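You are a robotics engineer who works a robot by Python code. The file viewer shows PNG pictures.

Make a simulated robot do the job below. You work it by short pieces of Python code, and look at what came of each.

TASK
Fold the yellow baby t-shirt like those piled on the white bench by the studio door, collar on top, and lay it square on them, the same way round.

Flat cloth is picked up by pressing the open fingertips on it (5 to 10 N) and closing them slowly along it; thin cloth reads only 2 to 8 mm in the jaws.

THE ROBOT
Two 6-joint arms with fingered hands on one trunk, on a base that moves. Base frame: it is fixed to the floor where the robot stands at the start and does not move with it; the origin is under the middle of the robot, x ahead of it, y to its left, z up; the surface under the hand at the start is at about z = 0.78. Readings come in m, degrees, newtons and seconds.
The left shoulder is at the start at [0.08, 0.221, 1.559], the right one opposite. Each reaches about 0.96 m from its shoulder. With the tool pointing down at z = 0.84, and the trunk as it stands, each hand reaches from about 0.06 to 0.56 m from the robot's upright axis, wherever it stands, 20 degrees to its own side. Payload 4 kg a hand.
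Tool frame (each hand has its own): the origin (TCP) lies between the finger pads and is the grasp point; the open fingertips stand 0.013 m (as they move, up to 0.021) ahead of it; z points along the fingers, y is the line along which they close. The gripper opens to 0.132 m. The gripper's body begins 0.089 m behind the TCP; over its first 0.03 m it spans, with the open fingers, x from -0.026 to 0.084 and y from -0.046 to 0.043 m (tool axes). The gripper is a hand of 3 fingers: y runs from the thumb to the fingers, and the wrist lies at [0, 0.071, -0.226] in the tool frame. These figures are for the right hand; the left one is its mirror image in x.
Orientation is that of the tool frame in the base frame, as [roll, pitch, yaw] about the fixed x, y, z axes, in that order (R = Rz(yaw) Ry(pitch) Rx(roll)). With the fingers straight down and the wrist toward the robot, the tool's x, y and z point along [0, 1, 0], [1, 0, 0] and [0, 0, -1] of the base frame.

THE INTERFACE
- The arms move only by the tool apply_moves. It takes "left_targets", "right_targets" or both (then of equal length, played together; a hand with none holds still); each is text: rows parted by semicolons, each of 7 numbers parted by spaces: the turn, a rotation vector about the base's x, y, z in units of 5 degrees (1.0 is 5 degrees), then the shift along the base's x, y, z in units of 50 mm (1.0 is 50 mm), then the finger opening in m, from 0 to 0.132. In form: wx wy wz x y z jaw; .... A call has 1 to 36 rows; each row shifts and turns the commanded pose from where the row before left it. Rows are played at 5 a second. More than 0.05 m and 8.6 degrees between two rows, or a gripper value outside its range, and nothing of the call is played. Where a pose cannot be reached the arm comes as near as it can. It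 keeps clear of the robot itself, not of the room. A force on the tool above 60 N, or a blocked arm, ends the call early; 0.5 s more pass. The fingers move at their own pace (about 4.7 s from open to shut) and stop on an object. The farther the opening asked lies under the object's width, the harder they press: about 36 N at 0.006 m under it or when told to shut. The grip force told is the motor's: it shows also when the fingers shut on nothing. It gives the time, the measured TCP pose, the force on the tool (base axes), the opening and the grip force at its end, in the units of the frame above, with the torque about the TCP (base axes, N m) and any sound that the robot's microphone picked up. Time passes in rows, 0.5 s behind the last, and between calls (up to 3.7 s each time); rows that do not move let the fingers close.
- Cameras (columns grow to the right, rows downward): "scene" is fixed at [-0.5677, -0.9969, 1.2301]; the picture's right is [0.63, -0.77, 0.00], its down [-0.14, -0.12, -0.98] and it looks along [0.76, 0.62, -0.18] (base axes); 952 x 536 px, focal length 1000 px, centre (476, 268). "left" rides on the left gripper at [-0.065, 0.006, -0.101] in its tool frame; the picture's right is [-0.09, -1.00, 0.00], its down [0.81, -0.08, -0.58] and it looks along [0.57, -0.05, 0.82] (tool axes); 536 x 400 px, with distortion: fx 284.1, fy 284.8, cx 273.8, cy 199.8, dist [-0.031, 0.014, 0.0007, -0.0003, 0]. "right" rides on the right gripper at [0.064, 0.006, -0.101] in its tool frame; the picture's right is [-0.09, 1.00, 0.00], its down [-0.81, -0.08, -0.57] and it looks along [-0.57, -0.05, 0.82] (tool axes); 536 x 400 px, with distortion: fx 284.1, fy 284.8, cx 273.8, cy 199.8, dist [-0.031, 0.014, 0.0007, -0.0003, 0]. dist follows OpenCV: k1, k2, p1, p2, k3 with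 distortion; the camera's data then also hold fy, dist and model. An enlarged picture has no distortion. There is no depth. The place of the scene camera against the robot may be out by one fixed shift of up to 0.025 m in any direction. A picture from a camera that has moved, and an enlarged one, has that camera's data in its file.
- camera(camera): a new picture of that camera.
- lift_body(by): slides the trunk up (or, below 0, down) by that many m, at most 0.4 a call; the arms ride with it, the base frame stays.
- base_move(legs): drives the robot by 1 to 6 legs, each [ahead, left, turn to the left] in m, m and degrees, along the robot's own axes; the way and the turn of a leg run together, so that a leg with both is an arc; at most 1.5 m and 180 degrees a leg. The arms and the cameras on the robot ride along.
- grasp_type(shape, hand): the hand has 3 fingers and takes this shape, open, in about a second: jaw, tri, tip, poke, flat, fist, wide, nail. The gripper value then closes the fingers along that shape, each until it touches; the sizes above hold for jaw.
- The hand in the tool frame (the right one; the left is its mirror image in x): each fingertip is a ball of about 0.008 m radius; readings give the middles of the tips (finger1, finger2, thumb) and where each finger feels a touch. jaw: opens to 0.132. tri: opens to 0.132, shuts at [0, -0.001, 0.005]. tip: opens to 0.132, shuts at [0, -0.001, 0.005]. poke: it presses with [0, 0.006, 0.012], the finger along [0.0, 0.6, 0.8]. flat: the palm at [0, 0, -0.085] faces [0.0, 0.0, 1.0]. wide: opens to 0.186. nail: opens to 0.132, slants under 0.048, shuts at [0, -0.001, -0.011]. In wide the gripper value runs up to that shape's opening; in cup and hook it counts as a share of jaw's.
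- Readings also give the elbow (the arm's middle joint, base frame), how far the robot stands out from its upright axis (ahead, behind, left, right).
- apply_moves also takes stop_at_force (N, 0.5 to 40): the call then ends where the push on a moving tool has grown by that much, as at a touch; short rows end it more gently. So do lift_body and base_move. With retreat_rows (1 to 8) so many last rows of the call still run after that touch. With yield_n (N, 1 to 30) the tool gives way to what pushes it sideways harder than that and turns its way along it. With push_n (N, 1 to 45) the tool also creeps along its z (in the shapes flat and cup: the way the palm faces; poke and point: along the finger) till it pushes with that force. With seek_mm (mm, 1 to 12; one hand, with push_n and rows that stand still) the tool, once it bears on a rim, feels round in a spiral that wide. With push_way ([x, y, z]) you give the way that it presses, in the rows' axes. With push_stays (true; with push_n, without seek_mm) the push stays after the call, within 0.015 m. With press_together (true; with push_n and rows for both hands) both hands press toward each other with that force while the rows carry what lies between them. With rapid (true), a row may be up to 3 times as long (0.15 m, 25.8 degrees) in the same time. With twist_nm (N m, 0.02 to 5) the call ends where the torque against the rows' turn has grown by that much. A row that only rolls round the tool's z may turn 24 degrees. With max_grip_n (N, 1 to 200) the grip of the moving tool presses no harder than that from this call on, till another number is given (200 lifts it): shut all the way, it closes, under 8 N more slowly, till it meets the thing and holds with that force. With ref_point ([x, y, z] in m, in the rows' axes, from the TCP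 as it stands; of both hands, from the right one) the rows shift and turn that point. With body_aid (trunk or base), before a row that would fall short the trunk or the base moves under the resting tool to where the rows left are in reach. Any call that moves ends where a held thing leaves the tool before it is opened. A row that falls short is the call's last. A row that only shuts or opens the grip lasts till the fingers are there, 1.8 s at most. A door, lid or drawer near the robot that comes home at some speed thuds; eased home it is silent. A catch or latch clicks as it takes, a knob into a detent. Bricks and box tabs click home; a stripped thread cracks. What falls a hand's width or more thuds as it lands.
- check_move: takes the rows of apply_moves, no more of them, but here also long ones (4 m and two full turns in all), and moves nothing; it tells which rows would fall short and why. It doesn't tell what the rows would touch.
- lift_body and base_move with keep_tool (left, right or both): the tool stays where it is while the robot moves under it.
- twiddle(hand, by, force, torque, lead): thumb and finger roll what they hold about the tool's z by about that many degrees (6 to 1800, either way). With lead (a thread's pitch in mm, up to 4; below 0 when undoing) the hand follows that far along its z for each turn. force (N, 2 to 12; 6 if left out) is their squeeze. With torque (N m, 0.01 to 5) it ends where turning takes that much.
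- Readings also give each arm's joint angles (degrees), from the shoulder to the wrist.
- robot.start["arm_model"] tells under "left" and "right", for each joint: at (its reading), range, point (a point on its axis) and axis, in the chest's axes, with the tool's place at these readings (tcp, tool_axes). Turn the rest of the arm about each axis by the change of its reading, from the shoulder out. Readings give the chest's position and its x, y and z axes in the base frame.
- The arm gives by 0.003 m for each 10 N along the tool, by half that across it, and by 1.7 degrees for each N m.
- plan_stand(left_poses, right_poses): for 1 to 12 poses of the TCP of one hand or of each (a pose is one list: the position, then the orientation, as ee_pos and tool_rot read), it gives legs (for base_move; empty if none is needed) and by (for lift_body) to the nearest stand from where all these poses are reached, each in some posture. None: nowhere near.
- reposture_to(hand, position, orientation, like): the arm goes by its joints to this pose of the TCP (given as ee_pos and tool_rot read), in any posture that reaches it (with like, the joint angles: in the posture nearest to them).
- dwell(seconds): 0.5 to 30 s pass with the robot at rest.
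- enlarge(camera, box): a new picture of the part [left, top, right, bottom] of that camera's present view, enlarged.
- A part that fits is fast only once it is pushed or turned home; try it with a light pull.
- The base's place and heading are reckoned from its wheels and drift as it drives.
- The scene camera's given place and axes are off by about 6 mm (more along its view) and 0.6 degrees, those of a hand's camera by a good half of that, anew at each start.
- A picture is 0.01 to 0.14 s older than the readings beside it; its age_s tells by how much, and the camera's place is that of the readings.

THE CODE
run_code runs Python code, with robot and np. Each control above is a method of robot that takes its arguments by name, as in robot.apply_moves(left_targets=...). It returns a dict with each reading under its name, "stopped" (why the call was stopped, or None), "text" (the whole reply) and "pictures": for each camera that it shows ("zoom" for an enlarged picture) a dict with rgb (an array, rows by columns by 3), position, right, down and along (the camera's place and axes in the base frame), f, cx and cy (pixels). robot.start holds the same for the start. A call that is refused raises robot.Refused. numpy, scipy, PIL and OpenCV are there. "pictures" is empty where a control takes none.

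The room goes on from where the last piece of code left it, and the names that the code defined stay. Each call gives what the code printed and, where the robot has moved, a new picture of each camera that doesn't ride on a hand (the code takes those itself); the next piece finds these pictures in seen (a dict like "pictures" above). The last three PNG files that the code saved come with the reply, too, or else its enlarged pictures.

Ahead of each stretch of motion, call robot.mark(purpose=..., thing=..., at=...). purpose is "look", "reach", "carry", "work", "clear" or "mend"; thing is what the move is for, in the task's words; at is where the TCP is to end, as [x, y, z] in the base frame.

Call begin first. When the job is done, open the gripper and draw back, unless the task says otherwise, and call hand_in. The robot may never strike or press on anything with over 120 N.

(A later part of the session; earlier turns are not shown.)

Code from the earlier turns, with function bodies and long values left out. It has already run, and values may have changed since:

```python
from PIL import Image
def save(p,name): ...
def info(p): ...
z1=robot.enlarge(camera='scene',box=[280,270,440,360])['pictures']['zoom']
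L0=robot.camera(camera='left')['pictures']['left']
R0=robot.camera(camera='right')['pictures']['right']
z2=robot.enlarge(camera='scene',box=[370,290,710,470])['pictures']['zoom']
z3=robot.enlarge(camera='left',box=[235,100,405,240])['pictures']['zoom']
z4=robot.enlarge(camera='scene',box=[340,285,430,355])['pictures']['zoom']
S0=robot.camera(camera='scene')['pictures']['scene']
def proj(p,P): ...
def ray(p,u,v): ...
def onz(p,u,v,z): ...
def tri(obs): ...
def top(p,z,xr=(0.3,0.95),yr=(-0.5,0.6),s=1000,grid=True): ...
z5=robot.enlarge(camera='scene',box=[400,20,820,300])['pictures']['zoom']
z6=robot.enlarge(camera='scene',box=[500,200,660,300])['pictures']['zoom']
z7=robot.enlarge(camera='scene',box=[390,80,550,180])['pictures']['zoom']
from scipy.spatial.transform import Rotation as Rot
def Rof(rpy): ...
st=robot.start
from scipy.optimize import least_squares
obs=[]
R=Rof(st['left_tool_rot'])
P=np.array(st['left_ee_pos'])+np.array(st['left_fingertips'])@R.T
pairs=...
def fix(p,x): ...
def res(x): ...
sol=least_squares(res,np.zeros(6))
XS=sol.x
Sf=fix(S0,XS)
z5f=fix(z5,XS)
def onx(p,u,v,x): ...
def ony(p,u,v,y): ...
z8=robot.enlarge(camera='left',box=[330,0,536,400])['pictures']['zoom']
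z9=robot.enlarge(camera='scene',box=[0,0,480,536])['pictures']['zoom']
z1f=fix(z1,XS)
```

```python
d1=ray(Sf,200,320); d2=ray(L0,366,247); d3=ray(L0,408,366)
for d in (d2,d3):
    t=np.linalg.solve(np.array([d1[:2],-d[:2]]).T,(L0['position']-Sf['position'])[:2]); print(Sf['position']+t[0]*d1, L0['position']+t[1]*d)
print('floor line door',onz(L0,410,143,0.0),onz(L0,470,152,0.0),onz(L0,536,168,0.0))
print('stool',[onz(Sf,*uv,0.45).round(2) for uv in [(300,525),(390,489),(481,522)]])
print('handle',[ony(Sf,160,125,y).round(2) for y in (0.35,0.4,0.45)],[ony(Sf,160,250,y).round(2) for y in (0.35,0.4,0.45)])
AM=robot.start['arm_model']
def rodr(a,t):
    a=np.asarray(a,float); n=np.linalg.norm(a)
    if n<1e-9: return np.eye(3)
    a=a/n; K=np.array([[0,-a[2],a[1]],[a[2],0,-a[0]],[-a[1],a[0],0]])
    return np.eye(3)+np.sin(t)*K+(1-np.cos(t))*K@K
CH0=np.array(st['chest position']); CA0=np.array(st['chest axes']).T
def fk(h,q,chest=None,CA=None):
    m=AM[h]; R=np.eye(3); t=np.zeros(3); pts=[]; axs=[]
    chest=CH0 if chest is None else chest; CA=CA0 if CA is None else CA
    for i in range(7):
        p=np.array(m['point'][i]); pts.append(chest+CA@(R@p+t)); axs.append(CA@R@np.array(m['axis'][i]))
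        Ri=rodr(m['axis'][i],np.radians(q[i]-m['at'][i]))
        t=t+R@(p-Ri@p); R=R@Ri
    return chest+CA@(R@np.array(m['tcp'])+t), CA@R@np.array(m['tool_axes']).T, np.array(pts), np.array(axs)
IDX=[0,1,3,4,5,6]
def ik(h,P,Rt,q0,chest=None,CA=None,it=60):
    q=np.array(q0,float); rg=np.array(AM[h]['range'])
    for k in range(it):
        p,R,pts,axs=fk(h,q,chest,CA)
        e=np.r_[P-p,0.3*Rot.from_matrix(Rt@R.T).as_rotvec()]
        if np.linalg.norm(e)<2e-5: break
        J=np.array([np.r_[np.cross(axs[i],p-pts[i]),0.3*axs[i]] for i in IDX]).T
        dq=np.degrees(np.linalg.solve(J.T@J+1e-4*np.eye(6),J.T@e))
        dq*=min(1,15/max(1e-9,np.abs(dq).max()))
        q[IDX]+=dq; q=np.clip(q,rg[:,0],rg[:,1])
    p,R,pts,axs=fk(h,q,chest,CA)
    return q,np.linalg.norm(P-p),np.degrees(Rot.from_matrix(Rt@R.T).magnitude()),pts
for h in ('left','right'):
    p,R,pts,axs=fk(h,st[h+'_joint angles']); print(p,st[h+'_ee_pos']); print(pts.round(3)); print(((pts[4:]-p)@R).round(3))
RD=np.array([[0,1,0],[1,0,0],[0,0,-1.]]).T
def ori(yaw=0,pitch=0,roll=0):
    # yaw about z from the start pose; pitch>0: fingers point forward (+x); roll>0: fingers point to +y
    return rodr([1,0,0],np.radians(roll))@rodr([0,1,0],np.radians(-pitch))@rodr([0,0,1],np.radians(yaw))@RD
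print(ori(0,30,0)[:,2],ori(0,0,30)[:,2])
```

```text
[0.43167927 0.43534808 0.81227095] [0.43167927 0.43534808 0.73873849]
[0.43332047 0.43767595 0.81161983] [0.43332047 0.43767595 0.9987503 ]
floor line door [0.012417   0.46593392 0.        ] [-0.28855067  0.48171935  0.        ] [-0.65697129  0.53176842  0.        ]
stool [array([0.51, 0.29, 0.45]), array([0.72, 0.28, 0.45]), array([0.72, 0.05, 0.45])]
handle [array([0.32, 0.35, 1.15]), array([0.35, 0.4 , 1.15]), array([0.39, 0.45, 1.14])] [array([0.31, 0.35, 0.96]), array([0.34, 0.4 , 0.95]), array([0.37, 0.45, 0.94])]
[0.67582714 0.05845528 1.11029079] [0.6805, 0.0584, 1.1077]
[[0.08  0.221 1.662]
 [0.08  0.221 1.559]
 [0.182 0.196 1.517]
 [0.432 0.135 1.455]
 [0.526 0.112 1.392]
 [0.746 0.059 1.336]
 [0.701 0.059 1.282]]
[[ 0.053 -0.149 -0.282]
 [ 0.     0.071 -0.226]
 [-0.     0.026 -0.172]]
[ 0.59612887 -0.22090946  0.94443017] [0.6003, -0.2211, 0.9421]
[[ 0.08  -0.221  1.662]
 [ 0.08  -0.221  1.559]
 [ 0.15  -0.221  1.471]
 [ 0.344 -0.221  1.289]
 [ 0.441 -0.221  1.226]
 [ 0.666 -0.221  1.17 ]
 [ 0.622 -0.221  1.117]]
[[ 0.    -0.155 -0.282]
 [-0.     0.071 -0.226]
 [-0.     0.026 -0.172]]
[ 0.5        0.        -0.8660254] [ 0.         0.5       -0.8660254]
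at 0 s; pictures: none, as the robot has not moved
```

```python
def ikbest(h,P,Rt,chest,seeds=None):
    best=None
    for s in (seeds or [[0,40,0,40,0,-90,0],[0,40,0,40,60,-50,90],[0,40,0,40,-60,-50,-90],[0,40,0,40,60,-50,-90],[0,40,0,40,-60,-50,90],[0,30,0,60,30,-30,160],[0,30,0,60,-30,-30,-160]]):
        q,ep,er,pts=ik(h,P,Rt,s,chest,it=40)
        rg=np.array(AM[h]['range']); mar=np.minimum(q-rg[:,0],rg[:,1]-q)[IDX].min()
        sc=ep*1000+er-(0.01*mar if ep<0.001 else 0)+(5 if q[5]>0 else 0)*0.1
        if best is None or sc<best[0]: best=(sc,q,ep,er,pts,mar)
    return best
for dz in (0,-0.15,-0.3):
    ch=CH0+[0,0,dz]
    print('trunk',dz)
    for h,P in (('right',(0.42,-0.25,0.793)),('right',(0.74,-0.28,0.793)),('left',(0.42,-0.05,0.793)),('left',(0.74,-0.08,0.793))):
        print(h,P)
        for yaw in range(-180,180,45):
            sc,q,ep,er,pts,mar=ikbest(h,np.array(P),ori(yaw),ch)
            print('   ',yaw,'OK ' if ep<0.001 and er<0.5 else 'no ',q[IDX].round(0),round(ep,3),round(er,1))
```

```text
trunk 0
right (0.42, -0.25, 0.793)
    -180 OK  [  6. -11.  78.   8. -28. 168.] 0.0 0.0
    -135 OK  [ 15.  -6.  74.  43. -54.  98.] 0.0 0.0
    -90 OK  [ 16.   2.  65.  38. -83.  63.] 0.0 0.0
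    -45 OK  [  11.   10.   55.   21. -100.   31.] 0.0 0.0
    0 OK  [   4.   13.   51.   -3. -104.   -4.] 0.0 0.0
    45 OK  [ -3.   9.  57. -26. -97. -38.] 0.0 0.0
    90 OK  [ -7.   0.  67. -41. -77. -70.] 0.0 0.0
    135 OK  [  -4.   -8.   76.  -41.  -47. -108.] 0.0 0.0
right (0.74, -0.28, 0.793)
    -180 no  [  6.  42.  10.   7. -11. 169.] 0.077 3.2
    -135 no  [ 10.  43.  10.  47. -35.  92.] 0.095 7.0
    -90 no  [ 10.  45.  11.  39. -64.  58.] 0.12 7.9
    -45 no  [  8.  46.  12.  22. -80.  28.] 0.135 11.8
    0 no  [  4.  46.  17.  -2. -92.  -7.] 0.154 10.8
    45 no  [  1.  47.  10. -28. -79. -39.] 0.142 9.1
    90 no  [ -1.  45.  10. -43. -58. -67.] 0.116 6.9
    135 no  [   1.   43.   10.  -45.  -28. -103.] 0.09 7.3
left (0.42, -0.05, 0.793)
    -180 OK  [ -45.    7.   59.  -41.  -44. -110.] 0.0 0.0
    -135 OK  [-48.  17.  45. -43. -71. -69.] 0.0 0.0
    -90 no  [-45.  35.  14. -27. -81. -33.] 0.002 0.2
    -45 no  [-39.  39.   9.  -4. -87.  -4.] 0.016 0.5
    0 no  [-33.  38.   9.  21. -82.  24.] 0.009 0.3
    45 OK  [-30.  21.  39.  40. -76.  59.] 0.0 0.0
    90 OK  [-30.   9.  56.  45. -52.  96.] 0.0 0.0
    135 OK  [-37.   4.  63.  11. -28. 165.] 0.0 0.0
left (0.74, -0.08, 0.793)
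    -180 no  [ -27.   44.   11.  -32.  -17. -129.] 0.127 8.6
    -135 no  [-29.  47.  10. -45. -48. -80.] 0.149 8.4
    -90 no  [-27.  47.  17. -26. -75. -52.] 0.172 14.7
    -45 no  [-25.  55.   3. -10. -80. -18.] 0.186 15.7
    0 no  [-22.  48.  12.  14. -82.  19.] 0.18 15.3
    45 no  [-22.  49.  11.  21. -70.  40.] 0.159 25.9
    90 no  [-19.  47.  10.  44. -44.  84.] 0.147 10.1
    135 no  [-22.  44.  11.  35. -15. 129.] 0.121 7.2
trunk -0.15
right (0.42, -0.25, 0.793)
    -180 OK  [  6. -17. 110.   5. -53. 172.] 0.0 0.3
    -135 OK  [ 15. -12. 106.  35. -74. 116.] 0.0 0.0
    -90 OK  [  16.   -4.   98.   39. -104.   80.] 0.0 0.0
    -45 no  [  12.    3.   92.   26. -115.   43.] 0.045 11.3
    0 no  [   4.    5.   91.   -4. -115.   -6.] 0.084 20.5
    45 no  [  -3.    1.   93.  -30. -115.  -52.] 0.028 7.0
    90 OK  [ -7.  -6. 100. -40. -98. -87.] 0.0 0.0
    135 OK  [  -4.  -14.  107.  -32.  -68. -126.] 0.0 0.0
right (0.74, -0.28, 0.793)
    -180 OK  [  6.  41.  33.   7. -34. 170.] 0.0 0.0
    -135 no  [ 10.  47.  22.  41. -51. 104.] 0.013 0.9
    -90 no  [ 11.  54.  11.  39. -75.  65.] 0.047 2.9
    -45 no  [   8.   50.   25.   19. -102.   33.] 0.076 8.0
    0 no  [   5.   57.   10.   -3. -102.   -4.] 0.09 4.8
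    45 no  [  1.  56.  10. -26. -92. -40.] 0.075 4.1
    90 no  [ -1.  54.  10. -42. -69. -72.] 0.04 2.2
    135 no  [   1.   51.   14.  -42.  -42. -109.] 0.003 0.2
left (0.42, -0.05, 0.793)
    -180 OK  [ -45.    0.   94.  -30.  -66. -129.] 0.0 0.0
    -135 OK  [-48.   8.  85. -40. -94. -89.] 0.0 0.0
    -90 no  [ -45.   16.   74.  -31. -115.  -52.] 0.007 1.8
    -45 no  [ -39.   20.   69.   -5. -115.   -7.] 0.057 13.7
    0 no  [ -33.   18.   71.   25. -115.   40.] 0.027 6.7
    45 OK  [ -30.   10.   81.   39. -101.   79.] 0.0 0.0
    90 OK  [-30.   2.  92.  35. -74. 116.] 0.0 0.0
    135 OK  [-37.  -3.  97.   6. -54. 171.] 0.0 0.0
left (0.74, -0.08, 0.793)
    -180 no  [ -27.   54.   11.  -30.  -30. -132.] 0.042 2.8
    -135 no  [-30.  48.  26. -41. -63. -90.] 0.073 5.2
    -90 no  [-29.  57.  10. -31. -85. -51.] 0.11 6.5
    -45 no  [-24.  59.  10.  -7. -95. -12.] 0.114 15.0
    0 no  [ -22.   56.   17.   11. -102.   19.] 0.128 9.4
    45 no  [-19.  57.  10.  34. -82.  56.] 0.106 6.2
    90 no  [-20.  47.  27.  41. -60.  93.] 0.067 5.6
    135 no  [-22.  56.   6.  25. -26. 140.] 0.045 3.6
trunk -0.3
right (0.42, -0.25, 0.793)
    -180 no  [  6. -13. 132.   4. -79. 172.] 0.004 2.5
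    -135 OK  [ 15.  -8. 128.  34. -96. 131.] 0.0 0.0
    -90 no  [  17.    0.  120.   47. -115.   99.] 0.029 7.6
    -45 no  [  16.    9.  116.   45. -115.   65.] 0.151 39.0
    0 no  [  -2.   12.  132.  -17. -115.  -16.] 0.281 68.7
    45 no  [  -6.    7.  116.  -47. -115.  -74.] 0.121 31.6
    90 no  [  -7.   -2.  121.  -45. -115. -105.] 0.006 1.5
    135 OK  [  -4.  -10.  129.  -29.  -91. -139.] 0.0 0.0
right (0.74, -0.28, 0.793)
    -180 no  [  6.  36.  67.   4. -63. 172.] 0.003 1.8
    -135 OK  [ 10.  41.  58.  33. -76. 123.] 0.0 0.0
    -90 OK  [ 11.  57.  28.  39. -93.  78.] 0.0 0.0
    -45 no  [   9.   63.   17.   23. -112.   38.] 0.033 1.5
    0 no  [   5.   61.   23.   -4. -115.   -6.] 0.018 8.7
    45 no  [   1.   63.   17.  -28. -107.  -47.] 0.026 1.2
    90 OK  [ -1.  52.  38. -40. -91. -89.] 0.0 0.0
    135 OK  [   1.   39.   61.  -28.  -72. -134.] 0.0 0.0
left (0.42, -0.05, 0.793)
    -180 OK  [ -45.    4.  115.  -27.  -88. -142.] 0.0 0.0
    -135 OK  [ -48.   11.  106.  -44. -112. -106.] 0.0 0.0
    -90 no  [ -47.   19.   97.  -43. -115.  -71.] 0.093 24.2
    -45 no  [ -41.   23.  104.  -11. -115.  -13.] 0.214 52.1
    0 no  [ -31.   21.   96.   38. -115.   58.] 0.126 32.4
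    45 no  [ -29.   13.  103.   45. -115.   96.] 0.017 4.4
    90 OK  [-30.   6. 113.  34. -94. 131.] 0.0 0.0
    135 no  [-37.   1. 118.   5. -80. 172.] 0.002 1.2
left (0.74, -0.08, 0.793)
    -180 OK  [ -27.   52.   37.  -21.  -55. -146.] 0.0 0.0
    -135 no  [-30.  68.   6. -41. -67. -91.] 0.021 1.1
    -90 no  [-29.  64.  17. -32. -99. -60.] 0.065 3.3
    -45 no  [ -26.   69.    9.  -12. -108.  -18.] 0.075 7.9
    0 no  [ -22.   63.   21.   10. -115.   18.] 0.08 9.6
    45 no  [-19.  64.  17.  34. -97.  64.] 0.061 2.8
    90 no  [-19.  62.  18.  39. -70.  99.] 0.017 1.0
    135 OK  [-22.  52.  39.  18. -54. 151.] 0.0 0.0
at 0 s; pictures: none, as the robot has not moved
```

```python
def seedfor(h,yaw):
    s=1 if h=='right' else -1
    if abs(yaw)<45: return [0,20,0,70,0,-90,0]
    return [0,20,0,70,35,-70,115]
def margin(h,q):
    rg=np.array(AM[h]['range']); return np.minimum(q-rg[:,0],rg[:,1]-q)[IDX].min()
def keyposes(yc):
    K=[]
    K+=[('flipgrasp',(0.425,-0.255,0.793),ori(-155),(0.425,-0.05,0.793),ori(145))]
    K+=[('fliptop',(0.45,yc-0.10,1.19),ori(-155,15),(0.45,yc+0.10,1.19),ori(145,15))]
    K+=[('fliprel',(0.74,yc-0.10,0.80),ori(-160,8),(0.74,yc+0.10,0.80),ori(155,8))]
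    K+=[('Rfold0',(0.51,yc-0.18,0.793),ori(-110),(0.71,yc-0.115,0.793),ori(115))]
    K+=[('Rfold1',(0.51,yc+0.035,0.80),ori(-100),(0.71,yc-0.03,0.80),ori(115))]
    K+=[('Lfold0',(0.71,yc+0.115,0.793),ori(-115),(0.51,yc+0.18,0.793),ori(110))]
    K+=[('Lfold1',(0.71,yc+0.03,0.80),ori(-115),(0.51,yc-0.035,0.80),ori(100))]
    K+=[('half0',(0.72,yc-0.058,0.793),ori(-150),(0.72,yc+0.058,0.793),ori(150))]
    K+=[('half1',(0.42,yc-0.058,0.81),ori(-140,10),(0.42,yc+0.058,0.81),ori(140,10))]
    return K
def segd(a,b,c,d,n=12):
    s=np.linspace(0,1,n)[:,None]; A=a+s*(b-a); B=c+s*(d-c)
    return np.linalg.norm(A[:,None]-B[None],axis=-1).min()
def caps(h,q,ch,CA=None):
    p,R,pts,axs=fk(h,q,ch,CA); sx=1 if h=='right' else -1
    T=lambda v:p+R@np.array(v)
    u=(pts[5]-pts[4])
    return [(pts[1],pts[3],0.065),(pts[3],pts[4],0.065),(pts[4],pts[5],0.047),(pts[5]-0.02*axs[5],pts[5]+0.02*axs[5],0.05),(pts[5],pts[6],0.045),(pts[6],T([0,0,-0.12]),0.045),(T([0,0,-0.09]),T([0,0,-0.02]),0.04),(T([sx*0.064,0.006,-0.101]),T([sx*0.064,0.006,-0.12]),0.022)]
def cdist(A,B): return min(segd(a,b,c,d)-r-s for a,b,r in A for c,d,s in B)
OBS=[(np.array([0.748,y,1.059]),np.array([0.81,y,1.059]),0.013) for y in (-0.025,-0.352)]+[(np.array([0.81,y,1.06]),np.array([0.81,y,1.16]),0.015) for y in (-0.025,-0.352)]+[(np.array([0.88,y,1.1]),np.array([0.88,y,1.2]),0.065) for y in (-0.025,-0.352)]+[(np.array([0.32,0.37,0.95]),np.array([0.32,0.37,1.15]),0.015)]
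for b,yc in ((0,-0.09),(-0.1,-0.11),(-0.15,-0.15)):
  for dz in (-0.22,-0.28):
    ch=CH0+[0,b,dz]; print('base',b,'yc',yc,'dz',dz)
    for n,PR,RR,PL,RL in keyposes(yc):
        qr,er,ar,_=ik('right',np.array(PR),RR,seedfor('right',100),ch); ql,el,al,_=ik('left',np.array(PL),RL,seedfor('left',100),ch)
        A=caps('right',qr,ch);B=caps('left',ql,ch)
        print('  %-9s R %.3f %.1f m%3.0f | L %.3f %.1f m%3.0f | self %.3f obs %.3f'%(n,er,ar,margin('right',qr),el,al,margin('left',ql),cdist(A,B),cdist(A+B,OBS)),qr[IDX].round(0),ql[IDX].round(0))
```

```text
base 0 yc -0.09 dz -0.22
  flipgrasp R 0.000 0.0 m 28 | L 0.019 11.9 m  0 | self 0.116 obs 0.187 [ 13. -14. 119.  24. -73. 142.] [-39.  -1. 107.  -3. -66. 172.]
  fliptop   R 0.071 12.4 m  0 | L 0.037 9.1 m  0 | self 0.099 obs 0.180 [  -0.   34.  147.   21. -115.  172.] [ -34.   36.  141.   -6. -115.  170.]
  fliprel   R 0.000 0.0 m 18 | L 0.000 0.0 m  2 | self 0.110 obs 0.058 [ -1.  30.  64.  16. -48. 154.] [-18.  36.  53.   4. -42. 170.]
  Rfold0    R 0.000 0.0 m 17 | L 0.049 3.6 m 18 | self 0.096 obs 0.067 [ 16.   7.  98.  40. -98. 102.] [-31.  56.  20.  26. -43. 134.]
  Rfold1    R 0.000 0.0 m 27 | L 0.011 0.8 m 17 | self 0.035 obs 0.021 [-13.   8.  97.  36. -88. 117.] [-25.  55.  19.  33. -47. 123.]
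  Lfold0    R 0.000 0.0 m 35 | L 0.000 0.0 m 31 | self 0.102 obs 0.014 [-17.  45.  37.  34. -58. 120.] [ -9.   5. 100.  34. -84. 122.]
  Lfold1    R 0.000 0.0 m 47 | L 0.000 0.0 m 40 | self -0.016 obs 0.048 [ -9.  39.  49.  35. -68. 117.] [-33.  19.  82.  29. -73. 132.]
  half0     R 0.000 0.0 m 24 | L 0.000 0.0 m  5 | self 0.026 obs 0.039 [ -4.  33.  59.  20. -57. 148.] [-21.  42.  42.   8. -45. 167.]
  half1     R 0.000 0.0 m 22 | L 0.010 6.3 m  0 | self 0.027 obs 0.189 [ -6. -20. 125.  23. -62. 141.] [-40.  -8. 115.  -5. -59. 172.]
base 0 yc -0.09 dz -0.28
  flipgrasp R 0.000 0.0 m 20 | L 0.018 11.5 m  0 | self 0.116 obs 0.189 [ 13. -11. 127.  23. -83. 146.] [-39.   1. 115.  -2. -76. 172.]
  fliptop   R 0.135 30.3 m  0 | L 0.082 19.9 m  0 | self 0.084 obs 0.180 [  -0.   52.  147.   24. -115.  172.] [ -34.   49.  139.   -7. -115.  168.]
  fliprel   R 0.000 0.0 m 15 | L 0.000 0.0 m  1 | self 0.110 obs 0.058 [ -1.  30.  73.  14. -58. 157.] [-18.  36.  64.   4. -52. 171.]
  Rfold0    R 0.000 0.0 m  9 | L 0.027 1.7 m 22 | self 0.095 obs 0.064 [  16.    9.  105.   42. -106.  109.] [-31.  58.  24.  26. -49. 135.]
  Rfold1    R 0.000 0.0 m 20 | L 0.000 0.0 m 32 | self 0.021 obs 0.013 [-13.  10. 105.  36. -95. 123.] [-25.  53.  34.  29. -58. 130.]
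  Lfold0    R 0.000 0.0 m 45 | L 0.000 0.0 m 23 | self 0.102 obs 0.016 [-17.  43.  52.  31. -68. 127.] [ -9.   7. 107.  34. -92. 127.]
  Lfold1    R 0.000 0.0 m 39 | L 0.000 0.0 m 33 | self -0.033 obs 0.049 [ -9.  39.  60.  33. -76. 123.] [-33.  21.  90.  28. -82. 137.]
  half0     R 0.000 0.0 m 20 | L 0.000 0.0 m  3 | self 0.026 obs 0.039 [ -4.  33.  69.  18. -66. 152.] [-21.  41.  55.   7. -57. 169.]
  half1     R 0.000 0.0 m 14 | L 0.008 5.3 m  0 | self 0.027 obs 0.191 [ -6. -17. 133.  21. -72. 145.] [-40.  -6. 123.  -5. -69. 172.]
base -0.1 yc -0.11 dz -0.22
  flipgrasp R 0.000 0.0 m 11 | L 0.000 0.0 m  3 | self 0.115 obs 0.247 [ -7. -14. 120.  12. -67. 161.] [-24.  -9. 115.   7. -66. 169.]
  fliptop   R 0.062 12.8 m  0 | L 0.063 14.5 m  0 | self 0.085 obs 0.235 [ -18.   35.  147.    2. -115.  172.] [ -19.   35.  147.    9. -115.  170.]
  fliprel   R 0.000 0.0 m  8 | L 0.000 0.0 m 13 | self 0.110 obs 0.051 [ -9.  31.  61.   9. -46. 164.] [-10.  32.  60.  12. -46. 159.]
  Rfold0    R 0.000 0.0 m 23 | L 0.016 1.2 m 17 | self 0.097 obs 0.081 [  5.   4. 100.  38. -92. 111.] [-25.  55.  19.  33. -46. 123.]
  Rfold1    R 0.000 0.0 m 34 | L 0.000 0.0 m 34 | self 0.014 obs 0.022 [-23.  12.  93.  33. -81. 125.] [-18.  46.  36.  34. -58. 121.]
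  Lfold0    R 0.009 0.7 m 16 | L 0.000 0.0 m 25 | self 0.099 obs 0.023 [-24.  55.  18.  35. -47. 121.] [  2.   4. 101.  38. -90. 113.]
  Lfold1    R 0.000 0.0 m 38 | L 0.000 0.0 m 35 | self 0.008 obs 0.064 [-16.  44.  40.  34. -60. 121.] [-25.  13.  91.  32. -80. 126.]
  half0     R 0.000 0.0 m 16 | L 0.000 0.0 m 13 | self 0.026 obs 0.035 [-11.  35.  55.  15. -53. 156.] [-13.  36.  53.  14. -52. 159.]
  half1     R 0.000 0.0 m 12 | L 0.000 0.0 m  8 | self 0.026 obs 0.255 [-23. -16. 122.   9. -58. 160.] [-27. -15. 121.   6. -58. 164.]
base -0.1 yc -0.11 dz -0.28
  flipgrasp R 0.000 0.0 m  8 | L 0.000 0.0 m  2 | self 0.115 obs 0.248 [ -7. -12. 128.  12. -77. 164.] [-24.  -7. 123.   7. -77. 170.]
  fliptop   R 0.127 29.9 m  0 | L 0.126 30.5 m  0 | self 0.072 obs 0.236 [ -18.   52.  147.    2. -115.  172.] [ -19.   52.  147.   11. -115.  172.]
  fliprel   R 0.000 0.0 m  6 | L 0.000 0.0 m 10 | self 0.110 obs 0.051 [ -9.  31.  71.   8. -55. 166.] [-10.  32.  70.  10. -56. 162.]
  Rfold0    R 0.000 0.0 m 15 | L 0.000 0.0 m 28 | self 0.102 obs 0.081 [   5.    7.  108.   39. -100.  117.] [-25.  54.  30.  30. -55. 129.]
  Rfold1    R 0.000 0.0 m 26 | L 0.000 0.0 m 44 | self -0.004 obs 0.020 [-23.  14. 100.  33. -89. 130.] [-18.  44.  51.  30. -68. 128.]
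  Lfold0    R 0.000 0.0 m 35 | L 0.000 0.0 m 17 | self 0.102 obs 0.019 [-24.  51.  37.  30. -59. 130.] [  2.   6. 108.  38. -98. 119.]
  Lfold1    R 0.000 0.0 m 45 | L 0.000 0.0 m 27 | self -0.010 obs 0.066 [-16.  43.  53.  31. -70. 127.] [-25.  15.  98.  32. -88. 131.]
  half0     R 0.000 0.0 m 13 | L 0.000 0.0 m 11 | self 0.026 obs 0.035 [-11.  35.  65.  13. -63. 159.] [-13.  36.  64.  12. -62. 161.]
  half1     R 0.000 0.0 m 11 | L 0.000 0.0 m  7 | self 0.026 obs 0.254 [-23. -14. 130.   8. -69. 161.] [-27. -13. 129.   5. -69. 165.]
base -0.15 yc -0.15 dz -0.22
  flipgrasp R 0.000 0.0 m  0 | L 0.000 0.0 m 12 | self 0.115 obs 0.281 [-17. -13. 118.   6. -66. 172.] [-16. -12. 118.  13. -68. 160.]
  fliptop   R 0.060 12.8 m  0 | L 0.065 14.4 m  0 | self 0.084 obs 0.274 [ -20.   35.  147.   -0. -115.  172.] [ -17.   35.  147.   11. -115.  170.]
  fliprel   R 0.000 0.0 m  6 | L 0.000 0.0 m 14 | self 0.110 obs 0.046 [-10.  31.  61.   8. -45. 166.] [ -9.  32.  61.  13. -46. 158.]
  Rfold0    R 0.000 0.0 m 24 | L 0.012 0.9 m 16 | self 0.098 obs 0.100 [  4.   4. 101.  38. -91. 112.] [-24.  55.  18.  34. -46. 122.]
  Rfold1    R 0.000 0.0 m 34 | L 0.000 0.0 m 36 | self 0.011 obs 0.045 [-24.  12.  92.  33. -81. 125.] [-17.  45.  38.  34. -59. 121.]
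  Lfold0    R 0.012 0.9 m 16 | L 0.000 0.0 m 24 | self 0.098 obs 0.043 [-24.  55.  18.  34. -46. 122.] [  4.   4. 101.  38. -91. 112.]
  Lfold1    R 0.000 0.0 m 36 | L 0.000 0.0 m 34 | self 0.011 obs 0.097 [-17.  45.  38.  34. -59. 121.] [-24.  12.  92.  33. -81. 125.]
  half0     R 0.000 0.0 m 14 | L 0.000 0.0 m 14 | self 0.026 obs 0.034 [-12.  36.  54.  14. -52. 158.] [-12.  36.  54.  14. -52. 158.]
  half1     R 0.000 0.0 m 10 | L 0.000 0.0 m 10 | self 0.026 obs 0.295 [-25. -16. 121.   7. -58. 162.] [-25. -16. 121.   7. -58. 162.]
base -0.15 yc -0.15 dz -0.28
  flipgrasp R 0.001 0.6 m  0 | L 0.000 0.0 m 10 | self 0.115 obs 0.280 [-17. -10. 126.   5. -76. 172.] [-16. -10. 126.  13. -78. 162.]
  fliptop   R 0.124 29.7 m  0 | L 0.129 31.0 m  0 | self 0.072 obs 0.278 [ -20.   52.  147.   -1. -115.  172.] [ -17.   52.  147.   14. -115.  172.]
  fliprel   R 0.000 0.0 m  5 | L 0.000 0.0 m 11 | self 0.110 obs 0.046 [-10.  32.  71.   7. -55. 167.] [ -9.  32.  70.  11. -56. 161.]
  Rfold0    R 0.000 0.0 m 16 | L 0.000 0.0 m 32 | self 0.102 obs 0.094 [  4.   6. 108.  39. -99. 118.] [-24.  52.  34.  30. -57. 130.]
  Rfold1    R 0.000 0.0 m 26 | L 0.000 0.0 m 44 | self -0.007 obs 0.043 [-24.  14.  99.  32. -89. 130.] [-17.  43.  52.  31. -69. 128.]
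  Lfold0    R 0.000 0.0 m 32 | L 0.000 0.0 m 16 | self 0.102 obs 0.036 [-24.  52.  34.  30. -57. 130.] [  4.   6. 108.  39. -99. 118.]
  Lfold1    R 0.000 0.0 m 44 | L 0.000 0.0 m 26 | self -0.007 obs 0.097 [-17.  43.  52.  31. -69. 128.] [-24.  14.  99.  32. -89. 130.]
  half0     R 0.000 0.0 m 12 | L 0.000 0.0 m 12 | self 0.026 obs 0.033 [-12.  36.  64.  13. -62. 160.] [-12.  36.  64.  13. -62. 160.]
  half1     R 0.000 0.0 m  9 | L 0.000 0.0 m  9 | self 0.026 obs 0.295 [-25. -13. 130.   7. -69. 163.] [-25. -13. 130.   7. -69. 163.]
at 0 s; pictures: none, as the robot has not moved
```

```python
b=-0.17; yc=-0.175
for dz in (0,-0.06,-0.12,-0.16):
    ch=CH0+[0,b,dz]; print('dz',dz)
    for (x,z) in ((0.44,0.793),(0.40,1.0),(0.385,1.15),(0.45,1.06),(0.55,0.97),(0.65,0.87),(0.715,0.80)):
        s=''
        for tilt in (-10,0,15,30):
            q,e,a,_=ik('right',np.array([x,yc-0.10,z]),ori(-150,tilt),seedfor('right',100),ch)
            s+=' | t%d %s m%2.0f'%(tilt,'ok' if e<0.001 and a<0.5 else 'NO',margin('right',q))+(str(q[IDX].round(0).astype(int)) if tilt==0 else '')
        print('  ',x,z,s)
```

```text
dz 0
   0.44 0.793  | t-10 ok m18 | t0 ok m20[-15  -5  73  19 -30 152] | t15 ok m27 | t30 NO m 0
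   0.4 1.0  | t-10 ok m 5 | t0 ok m 6[-17 -17 119   9 -64 166] | t15 ok m 4 | t30 NO m 0
   0.385 1.15  | t-10 NO m 0 | t0 ok m 1[-18 -10 141   8 -91 171] | t15 ok m 2 | t30 NO m 0
   0.45 1.06  | t-10 ok m 5 | t0 ok m 7[-15  -7 121  10 -75 165] | t15 ok m 8 | t30 ok m 6
   0.55 0.97  | t-10 ok m12 | t0 ok m14[-11   5  92  14 -60 158] | t15 ok m17 | t30 ok m23
   0.65 0.87  | t-10 ok m21 | t0 ok m28[ -9  27  44  23 -36 144] | t15 ok m37 | t30 ok m55
   0.715 0.8  | t-10 NO m 8 | t0 NO m 8[ -8  42  10  33 -16 131] | t15 NO m14 | t30 NO m 0
dz -0.06
   0.44 0.793  | t-10 ok m14 | t0 ok m15[-15  -9  87  15 -41 157] | t15 ok m15 | t30 ok m47
   0.4 1.0  | t-10 ok m 3 | t0 ok m 4[-17 -15 128   8 -74 168] | t15 ok m 4 | t30 NO m 0
   0.385 1.15  | t-10 NO m 0 | t0 NO m 0[ -18   -2  146    8 -104  172] | t15 NO m 0 | t30 NO m 0
   0.45 1.06  | t-10 ok m 3 | t0 ok m 5[-15  -3 128  10 -86 167] | t15 ok m 7 | t30 ok m 6
   0.55 0.97  | t-10 ok m 9 | t0 ok m11[-11   6 101  13 -69 161] | t15 ok m14 | t30 ok m18
   0.65 0.87  | t-10 ok m19 | t0 ok m21[ -9  22  62  18 -48 151] | t15 ok m26 | t30 ok m43
   0.715 0.8  | t-10 NO m 8 | t0 NO m 5[ -8  47   7  34 -20 131] | t15 ok m10 | t30 ok m25
dz -0.12
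   0.44 0.793  | t-10 ok m10 | t0 ok m11[-15 -11 100  12 -51 161] | t15 ok m11 | t30 NO m 0
   0.4 1.0  | t-10 ok m 1 | t0 ok m 2[-17 -11 135   8 -85 170] | t15 ok m 3 | t30 NO m 0
   0.385 1.15  | t-10 NO m 0 | t0 NO m 0[ -18    8  147    8 -115  172] | t15 NO m 0 | t30 NO m 0
   0.45 1.06  | t-10 ok m 0 | t0 ok m 3[-15   3 134  10 -97 169] | t15 ok m 6 | t30 ok m 5
   0.55 0.97  | t-10 ok m 7 | t0 ok m 9[-11   9 108  12 -79 163] | t15 ok m12 | t30 ok m16
   0.65 0.87  | t-10 ok m15 | t0 ok m17[ -9  21  74  16 -58 155] | t15 ok m21 | t30 ok m30
   0.715 0.8  | t-10 NO m 8 | t0 ok m29[ -8  40  31  25 -35 142] | t15 ok m35 | t30 ok m53
dz -0.16
   0.44 0.793  | t-10 ok m 9 | t0 ok m10[-15 -11 107  11 -57 162] | t15 ok m10 | t30 NO m 0
   0.4 1.0  | t-10 NO m 0 | t0 ok m 1[-17  -7 139   8 -93 171] | t15 ok m 3 | t30 NO m 0
   0.385 1.15  | t-10 NO m 0 | t0 NO m 0[ -19   17  147    9 -115  172] | t15 NO m 0 | t30 NO m 0
   0.45 1.06  | t-10 NO m 0 | t0 ok m 1[ -15    8  136   10 -105  171] | t15 ok m 3 | t30 ok m 0
   0.55 0.97  | t-10 ok m 6 | t0 ok m 8[-11  11 112  12 -85 164] | t15 ok m11 | t30 ok m14
   0.65 0.87  | t-10 ok m13 | t0 ok m15[ -9  21  80  15 -64 157] | t15 ok m19 | t30 ok m25
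   0.715 0.8  | t-10 ok m18 | t0 ok m23[ -8  35  46  20 -45 149] | t15 ok m28 | t30 ok m44
at 0 s; pictures: none, as the robot has not moved
```

```python
from scipy.spatial.transform import Slerp
last=dict(robot.start)
def upd(r):
    global last
    last={**last,**{k:v for k,v in r.items() if k!='pictures'}}
    return r
def pose(h): return np.array(last[h+'_ee_pos'],float),Rof(last[h+'_tool_rot'])
JAW={'left':0.132,'right':0.132}
def chest(): return np.array(last['chest position']),np.array(last['chest axes']).T
def seg(h,wps,start=None):
    # wps: list of (P,R,jaw,n) -> dense list of (P,R,jaw)
    P0,R0_=pose(h) if start is None else start[:2]; j0=JAW[h] if start is None else start[2]; out=[]
    for P,R,j,n in wps:
        P=np.array(P,float); R=R0_ if R is None else R; j=j0 if j is None else j
        sl=Slerp([0,1],Rot.from_matrix([R0_,R]))
        for k in range(1,n+1):
            s=k/n; out.append((P0+s*(P-P0),sl(s).as_matrix(),j0+s*(j-j0)))
        P0,R0_,j0=P,R,j
    return out
def rows(h,D):
    P0,R0_=pose(h); out=[]
    for P,R,j in D:
        w=np.degrees(Rot.from_matrix(R@R0_.T).as_rotvec()); d=P-P0
        assert np.linalg.norm(w)<8.6 and np.linalg.norm(d)<0.05,(h,len(out),np.linalg.norm(w),np.linalg.norm(d))
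        out.append(' '.join('%.4f'%v for v in [*(w/5),*(d/0.05),j])); P0,R0_=P,R
    return '; '.join(out)
def simul(DL=None,DR=None,verbose=False,dch=(0,0,0),q0=None):
    ch,CA=chest(); ch=ch+np.array(dch); q={h:np.array(last[h+'_joint angles'],float) for h in ('left','right')} if q0 is None else dict(q0)
    n=len(DL or DR); worst=dict(err=0,ang=0,mar=99,self=9,obs=9,wall=0)
    for i in range(n):
        s=''
        for h,D in (('left',DL),('right',DR)):
            if D:
                q[h],e,a,pts=ik(h,D[i][0],D[i][1],q[h],ch,CA); worst['err']=max(worst['err'],e); worst['ang']=max(worst['ang'],a); worst['mar']=min(worst['mar'],margin(h,q[h])); worst['wall']=max(worst['wall'],pts[5][0]+0.05)
                s+=' %s e%.3f a%.1f %s'%(h[0],e,a,q[h][IDX].round(0).astype(int))
        A=caps('left',q['left'],ch,CA);B=caps('right',q['right'],ch,CA); sd=cdist(A,B); od=cdist(A+B,OBS)
        worst['self']=min(worst['self'],sd); worst['obs']=min(worst['obs'],od)
        if verbose: print(i,s,'self %.3f obs %.3f'%(sd,od))
    print({k:round(float(v),3) for k,v in worst.items()}); return q
def kw(DL,DR):
    k={}
    if DL: k['left_targets']=rows('left',DL)
    if DR: k['right_targets']=rows('right',DR)
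    return k
def check(DL=None,DR=None): print(robot.check_move(**kw(DL,DR))['text'])
def brief(r):
    print('stopped:',r.get('stopped'),'clock',r.get('clock'))
    for h in ('left','right'):
        print(' ',h,r[h+'_ee_pos'],r[h+'_tool_rot'],'F',r[h+'_wrist_force'],'w',r[h+'_gripper_width'],'grip',r[h+'_finger_force'],'q',r[h+'_joint angles'])
def go(DL=None,DR=None,full=False,**k):
    r=upd(robot.apply_moves(**kw(DL,DR),**k))
    if DL: JAW['left']=DL[-1][2]
    if DR: JAW['right']=DR[-1][2]
    print(r['text']) if full else brief(r)
    return r
DL=seg('left',[((0.56,0.09,1.03),ori(74),0.084,9),((0.442,0.122,0.90),ori(148),0.036,9)])
DR=seg('right',[((0.52,-0.16,0.91),ori(-74),0.084,9),((0.442,-0.087,0.90),ori(-148),0.036,9)])
simul(DL,DR,True); check(DL,DR)
```

```text
0  l e0.588 a113.0 [ -12   80   17  159 -111 -170] r e0.002 a0.4 [   0   38   38    6 -115    8] self 0.293 obs 0.110
1  l e0.451 a126.6 [ -11   67   17  144 -111 -168] r e0.004 a0.9 [   1   35   43   11 -115   17] self 0.256 obs 0.107
2  l e0.396 a128.2 [ -11   64   17  120 -113 -167] r e0.002 a0.6 [   1   32   47   17 -115   26] self 0.204 obs 0.093
3  l e0.298 a128.4 [ -16   65   17   66 -115 -170] r e0.000 a0.0 [   1   29   52   22 -114   35] self 0.137 obs 0.086
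4  l e0.203 a127.2 [ -18   61   21   38 -100 -172] r e0.000 a0.0 [   1   26   56   26 -112   43] self 0.075 obs 0.079
5  l e0.199 a126.7 [ -17   67    7   37  -90 -172] r e0.000 a0.0 [   1   23   60   30 -109   51] self 0.066 obs 0.078
6  l e0.188 a119.4 [ -15   62   16   39  -90 -172] r e0.000 a0.0 [   1   19   64   34 -106   59] self 0.073 obs 0.071
7  l e0.172 a108.4 [ -14   51   35   39  -93 -172] r e0.000 a0.0 [   1   16   68   36 -102   67] self 0.084 obs 0.083
8  l e0.153 a96.5 [ -12   38   58   40  -97 -172] r e0.000 a0.0 [  1  13  72  38 -97  74] self 0.092 obs 0.120
9  l e0.142 a89.6 [ -11   31   68   40  -95 -172] r e0.000 a0.0 [  0  10  76  40 -92  81] self 0.088 obs 0.130
10  l e0.133 a83.4 [ -10   25   75   39  -91 -172] r e0.000 a0.0 [ -1   7  80  40 -87  89] self 0.082 obs 0.125
11  l e0.123 a77.6 [  -9   19   81   38  -87 -172] r e0.000 a0.0 [ -2   4  83  40 -81  97] self 0.076 obs 0.114
12  l e0.114 a71.9 [  -8   14   86   36  -82 -172] r e0.000 a0.0 [ -4   1  86  39 -75 105] self 0.072 obs 0.107
13  l e0.105 a66.1 [  -8    9   90   34  -77 -172] r e0.000 a0.0 [ -6  -1  89  36 -69 113] self 0.069 obs 0.103
14  l e0.095 a59.8 [  -8    4   93   31  -71 -172] r e0.000 a0.0 [ -8  -4  91  33 -63 123] self 0.070 obs 0.106
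15  l e0.084 a52.8 [  -9   -1   96   27  -65 -172] r e0.000 a0.0 [-11  -6  93  28 -57 134] self 0.075 obs 0.116
16  l e0.071 a44.7 [ -10   -5   97   23  -58 -172] r e0.000 a0.0 [-14  -8  95  21 -52 146] self 0.079 obs 0.126
17  l e0.056 a34.9 [ -11   -9   97   17  -52 -172] r e0.000 a0.0 [-18  -9  96  12 -48 161] self 0.085 obs 0.131
{'err': 0.588, 'ang': 128.354, 'mar': 0.0, 'self': 0.066, 'obs': 0.071, 'wall': 0.835}
left hand would fall short: row 1, 2, 3, 4, 5, 6, 7, 8, 9, 10, 11, 12, 13, 14, 15, 16, 17, 18 (row 1: joint 3 at its end (1 is at the shoulder); short by 0.012 m and 5.0 degrees; another posture of the arm reaches the last pose; with body_aid the robot looks for a place from which the rows are in reach)
right hand would fall short: row 1, 3 (row 1: joint 5 at its end (1 is at the shoulder); short by 0.005 m and 3.0 degrees; another posture of the arm reaches the last pose; with body_aid the robot looks for a place from which the rows are in reach)
left fingertips at the last pose, as now bent (base frame): [[0.381, 0.173, 0.898], [0.368, 0.153, 0.898], [0.501, 0.084, 0.899]]
right fingertips at the last pose, as now bent (base frame): [[0.383, -0.136, 0.897], [0.371, -0.116, 0.897], [0.503, -0.047, 0.897]]
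at 0 s; pictures: scene
```

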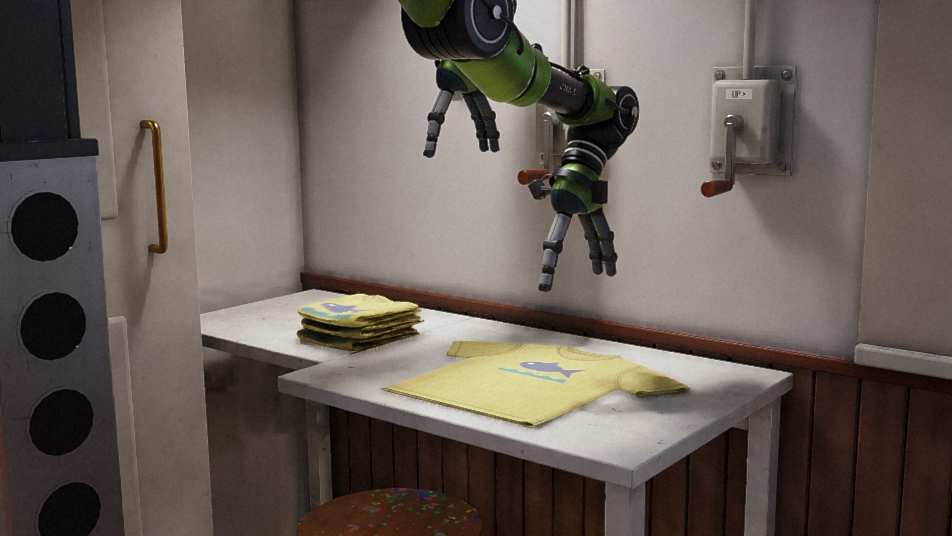

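```python
def jseg(h,P,R,jaw,n,seed=None,ease=True,lift=0.0):
    ch,CA=chest(); q0=np.array(last[h+'_joint angles'],float); p0,Rq0,_,_=fk(h,q0,ch,CA); Pm,Rm=pose(h)
    off=Pm-p0; Ro=Rot.from_matrix(Rm@Rq0.T).as_rotvec()
    q1,e,a,_=ik(h,np.array(P,float)-off,R,seed if seed is not None else q0,ch,CA); assert e<0.002,(h,e,a,q1)
    out=[]
    for k in range(1,n+1):
        s=k/n
        p,Rq,_,_=fk(h,q0+s*(q1-q0),ch,CA)
        out.append((p+off+[0,0,lift*np.sin(np.pi*s)],Rot.from_rotvec(Ro*(1-s)).as_matrix()@Rq,JAW[h]+s*(jaw-JAW[h])))
    out[-1]=(np.array(P,float),R,jaw)
    return out
DL=jseg('left',(0.442,0.122,0.90),ori(146),0.036,21,seedfor('left',100))
DR=jseg('right',(0.442,-0.087,0.90),ori(-146),0.036,21,seedfor('right',100))
print(np.array([d[0] for d in DL]).round(3)[::3]); print(np.array([d[0] for d in DR]).round(3)[::3])
check(DL,DR)
ch,CA=chest()
for i in (0,2,4,6,8):
    P,R,j=DL[i]; print((P+np.array([[0.012,j/2+0.008,0.005],[-0.065,0.006,-0.101]])@R.T).round(3))
```

```text
[[0.687 0.066 1.083]
 [0.692 0.091 1.02 ]
 [0.675 0.115 0.969]
 [0.638 0.134 0.929]
 [0.587 0.144 0.9  ]
 [0.531 0.143 0.885]
 [0.475 0.133 0.887]]
[[ 0.605 -0.223  0.931]
 [ 0.608 -0.225  0.908]
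 [ 0.595 -0.223  0.896]
 [ 0.569 -0.213  0.889]
 [ 0.534 -0.193  0.883]
 [ 0.496 -0.161  0.881]
 [ 0.462 -0.119  0.887]]
every row is in reach
left fingertips at the last pose, as now bent (base frame): [[0.383, 0.175, 0.897], [0.369, 0.155, 0.897], [0.5, 0.082, 0.898]]
right fingertips at the last pose, as now bent (base frame): [[0.385, -0.138, 0.896], [0.372, -0.118, 0.896], [0.502, -0.045, 0.897]]
[[ 0.758  0.086  1.083]
 [ 0.694 -0.003  1.181]]
[[0.753 0.115 1.048]
 [0.706 0.007 1.133]]
[[0.735 0.141 1.017]
 [0.71  0.022 1.092]]
[[0.705 0.163 0.988]
 [0.706 0.041 1.058]]
[[0.666 0.178 0.96 ]
 [0.694 0.062 1.032]]
at 0 s; pictures: scene
```

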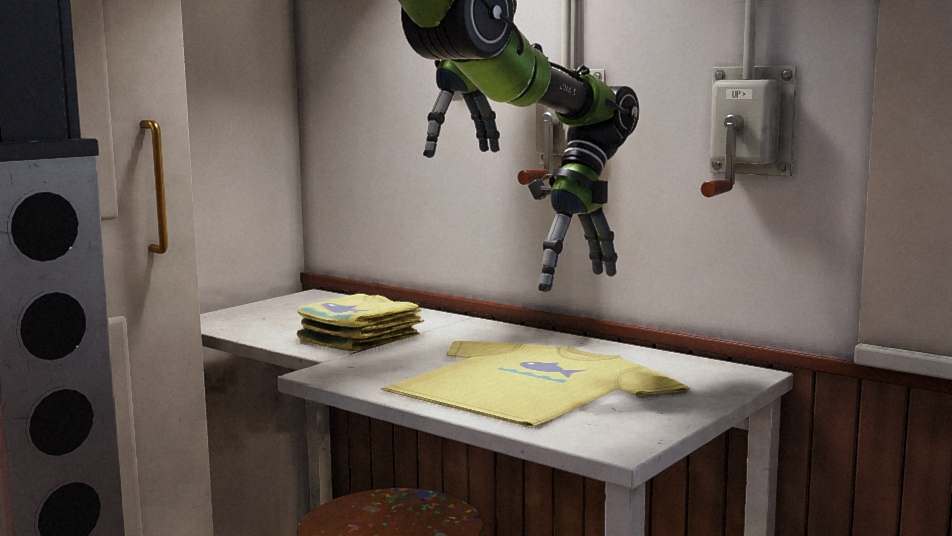

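```python
n=len(DL)
DL=[(P+np.array([-0.035,0.0,0.012])*np.sin(np.pi*(i+1)/n),R,j) for i,(P,R,j) in enumerate(DL)]
DR=[(P+np.array([-0.015,0.0,0.008])*np.sin(np.pi*(i+1)/n),R,j) for i,(P,R,j) in enumerate(DR)]
t=robot.check_move(**kw(DL,DR))['text']; print(t)
if 'every row is in reach' in t:
    robot.mark(purpose='reach',thing='hem corners of the yellow t-shirt',at=[0.442,-0.257,0.90])
    r=go(DL,DR)
    r=upd(robot.base_move(legs=[[0,-0.17,0]])); print(r['text'])
    L1=robot.camera(camera='left')['pictures']['left']; R1=robot.camera(camera='right')['pictures']['right']
    Image.fromarray(np.hstack([L1['rgb'],R1['rgb']]).astype(np.uint8)).save('hands.png')
    Image.fromarray(np.hstack([top(p,0.784,xr=(0.33,0.83),yr=(-0.4,0.1),s=1400) for p in (L1,R1)])).save('tops.png')
```

```text
left hand would fall short: row 2, 3, 4, 5, 6, 7, 8, 9, 10, 11, 12, 13, 14, 15, 16, 17, 18, 19, 20, 21 (row 2: joint 3 at its end (1 is at the shoulder); short by 0.022 m and 7.0 degrees; another posture of the arm reaches the last pose; with body_aid the robot looks for a place from which the rows are in reach)
left fingertips at the last pose, as now bent (base frame): [[0.383, 0.175, 0.897], [0.369, 0.155, 0.897], [0.5, 0.082, 0.898]]
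right fingertips at the last pose, as now bent (base frame): [[0.385, -0.138, 0.897], [0.372, -0.118, 0.897], [0.502, -0.045, 0.897]]
at 0 s; pictures: scene
```

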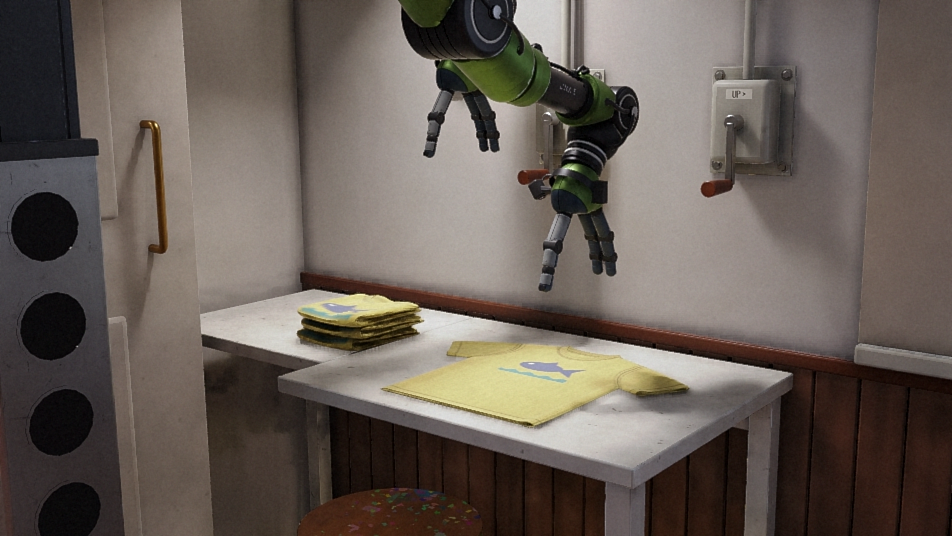

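```python
DL=jseg('left',(0.442,0.122,0.90),ori(146),0.036,21,seedfor('left',100))
n=len(DL)
DL=[(P+np.array([-0.03,0.0,0.012])*(np.sin(np.pi*((i-1)/(n-2))**0.7) if i>1 else 0),R,j) for i,(P,R,j) in enumerate(DL)]
t=robot.check_move(**kw(DL,DR))['text']; print(t)
def hands(z=0.784,xr=(0.33,0.83),yr=(-0.42,0.08),s=1400):
    L=robot.camera(camera='left')['pictures']['left']; R=robot.camera(camera='right')['pictures']['right']
    Image.fromarray(np.hstack([L['rgb'],R['rgb']]).astype(np.uint8)).save('hands.png')
    Image.fromarray(np.hstack([top(p,z,xr=xr,yr=yr,s=s) for p in (L,R)])).save('tops.png')
    return L,R
if 'every row is in reach' in t:
    robot.mark(purpose='reach',thing='hem corners of the yellow t-shirt',at=[0.442,-0.257,0.90])
    r=go(DL,DR)
    if np.linalg.norm(pose('left')[0]-DL[-1][0])<0.01:
        r=upd(robot.base_move(legs=[[0,-0.17,0]])); print(r['text'])
    L1,R1=hands()
```

```text
every row is in reach
left fingertips at the last pose, as now bent (base frame): [[0.383, 0.175, 0.897], [0.369, 0.155, 0.897], [0.499, 0.082, 0.898]]
right fingertips at the last pose, as now bent (base frame): [[0.385, -0.138, 0.897], [0.372, -0.118, 0.897], [0.502, -0.045, 0.897]]
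stopped: None clock 5.7
  left [0.4366, 0.1238, 0.9019] [179.9, -0.1, -123.8] F [0.6, -0.1, 0.2] w 0.0364 grip 0.0 q [-11.0, -11.4, 0.0, 98.6, 18.7, -51.0, 150.2]
  right [0.4393, -0.0869, 0.9014] [179.9, 0.2, -55.9] F [0.4, 0.1, 0.3] w 0.0353 grip 0.0 q [-17.3, -9.7, 0.0, 96.8, 14.4, -49.3, 157.6]
clock: 7.8
left_ee_pos: [0.4354, -0.0437, 0.9021]
left_tool_rot: [179.8, 0.0, -123.8]
left_wrist_force: [-0.1, -0.2, 0.1]
left_moment: [0.03, 0.0, 0.01]
left_gripper_width: 0.0364
left_finger_force: 0.0
left_shape: jaw
left_fingertips: [[-0.0118, 0.0255, 0.0053], [0.0115, 0.0258, 0.0046], [0.0005, -0.0273, 0.0044]]
left_joint angles: [-11.0, -11.4, 0.0, 98.6, 18.6, -51.0, 150.2]
left_elbow: [0.042, 0.062, 1.183]
right_ee_pos: [0.438, -0.2541, 0.9014]
right_tool_rot: [-180.0, 0.3, -55.8]
right_wrist_force: [0.1, 0.1, -0.2]
right_moment: [0.0, 0.04, -0.01]
right_gripper_width: 0.0353
right_finger_force: 0.1
right_shape: jaw
right_fingertips: [[0.0121, 0.0249, 0.005], [-0.0127, 0.0249, 0.0049], [0.0, -0.0271, 0.0035]]
right_joint angles: [-17.4, -9.7, 0.0, 96.9, 14.3, -49.4, 157.7]
right_elbow: [0.054, -0.395, 1.182]
trunk travel left (down, up): [-0.811, 0.029]
robot x, y, heading: [-0.0005, -0.1656, 0.3]
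stands out: [0.5, 0.29, 0.3, 0.31]
chest position: [0.0008, -0.1685, 1.5583]
chest axes: [[1.0, 0.0007, -0.0013], [-0.0007, 1.0, 0.0014], [0.0013, -0.0014, 1.0]]
at 8 s; pictures: scene, hands.png, tops.png
```

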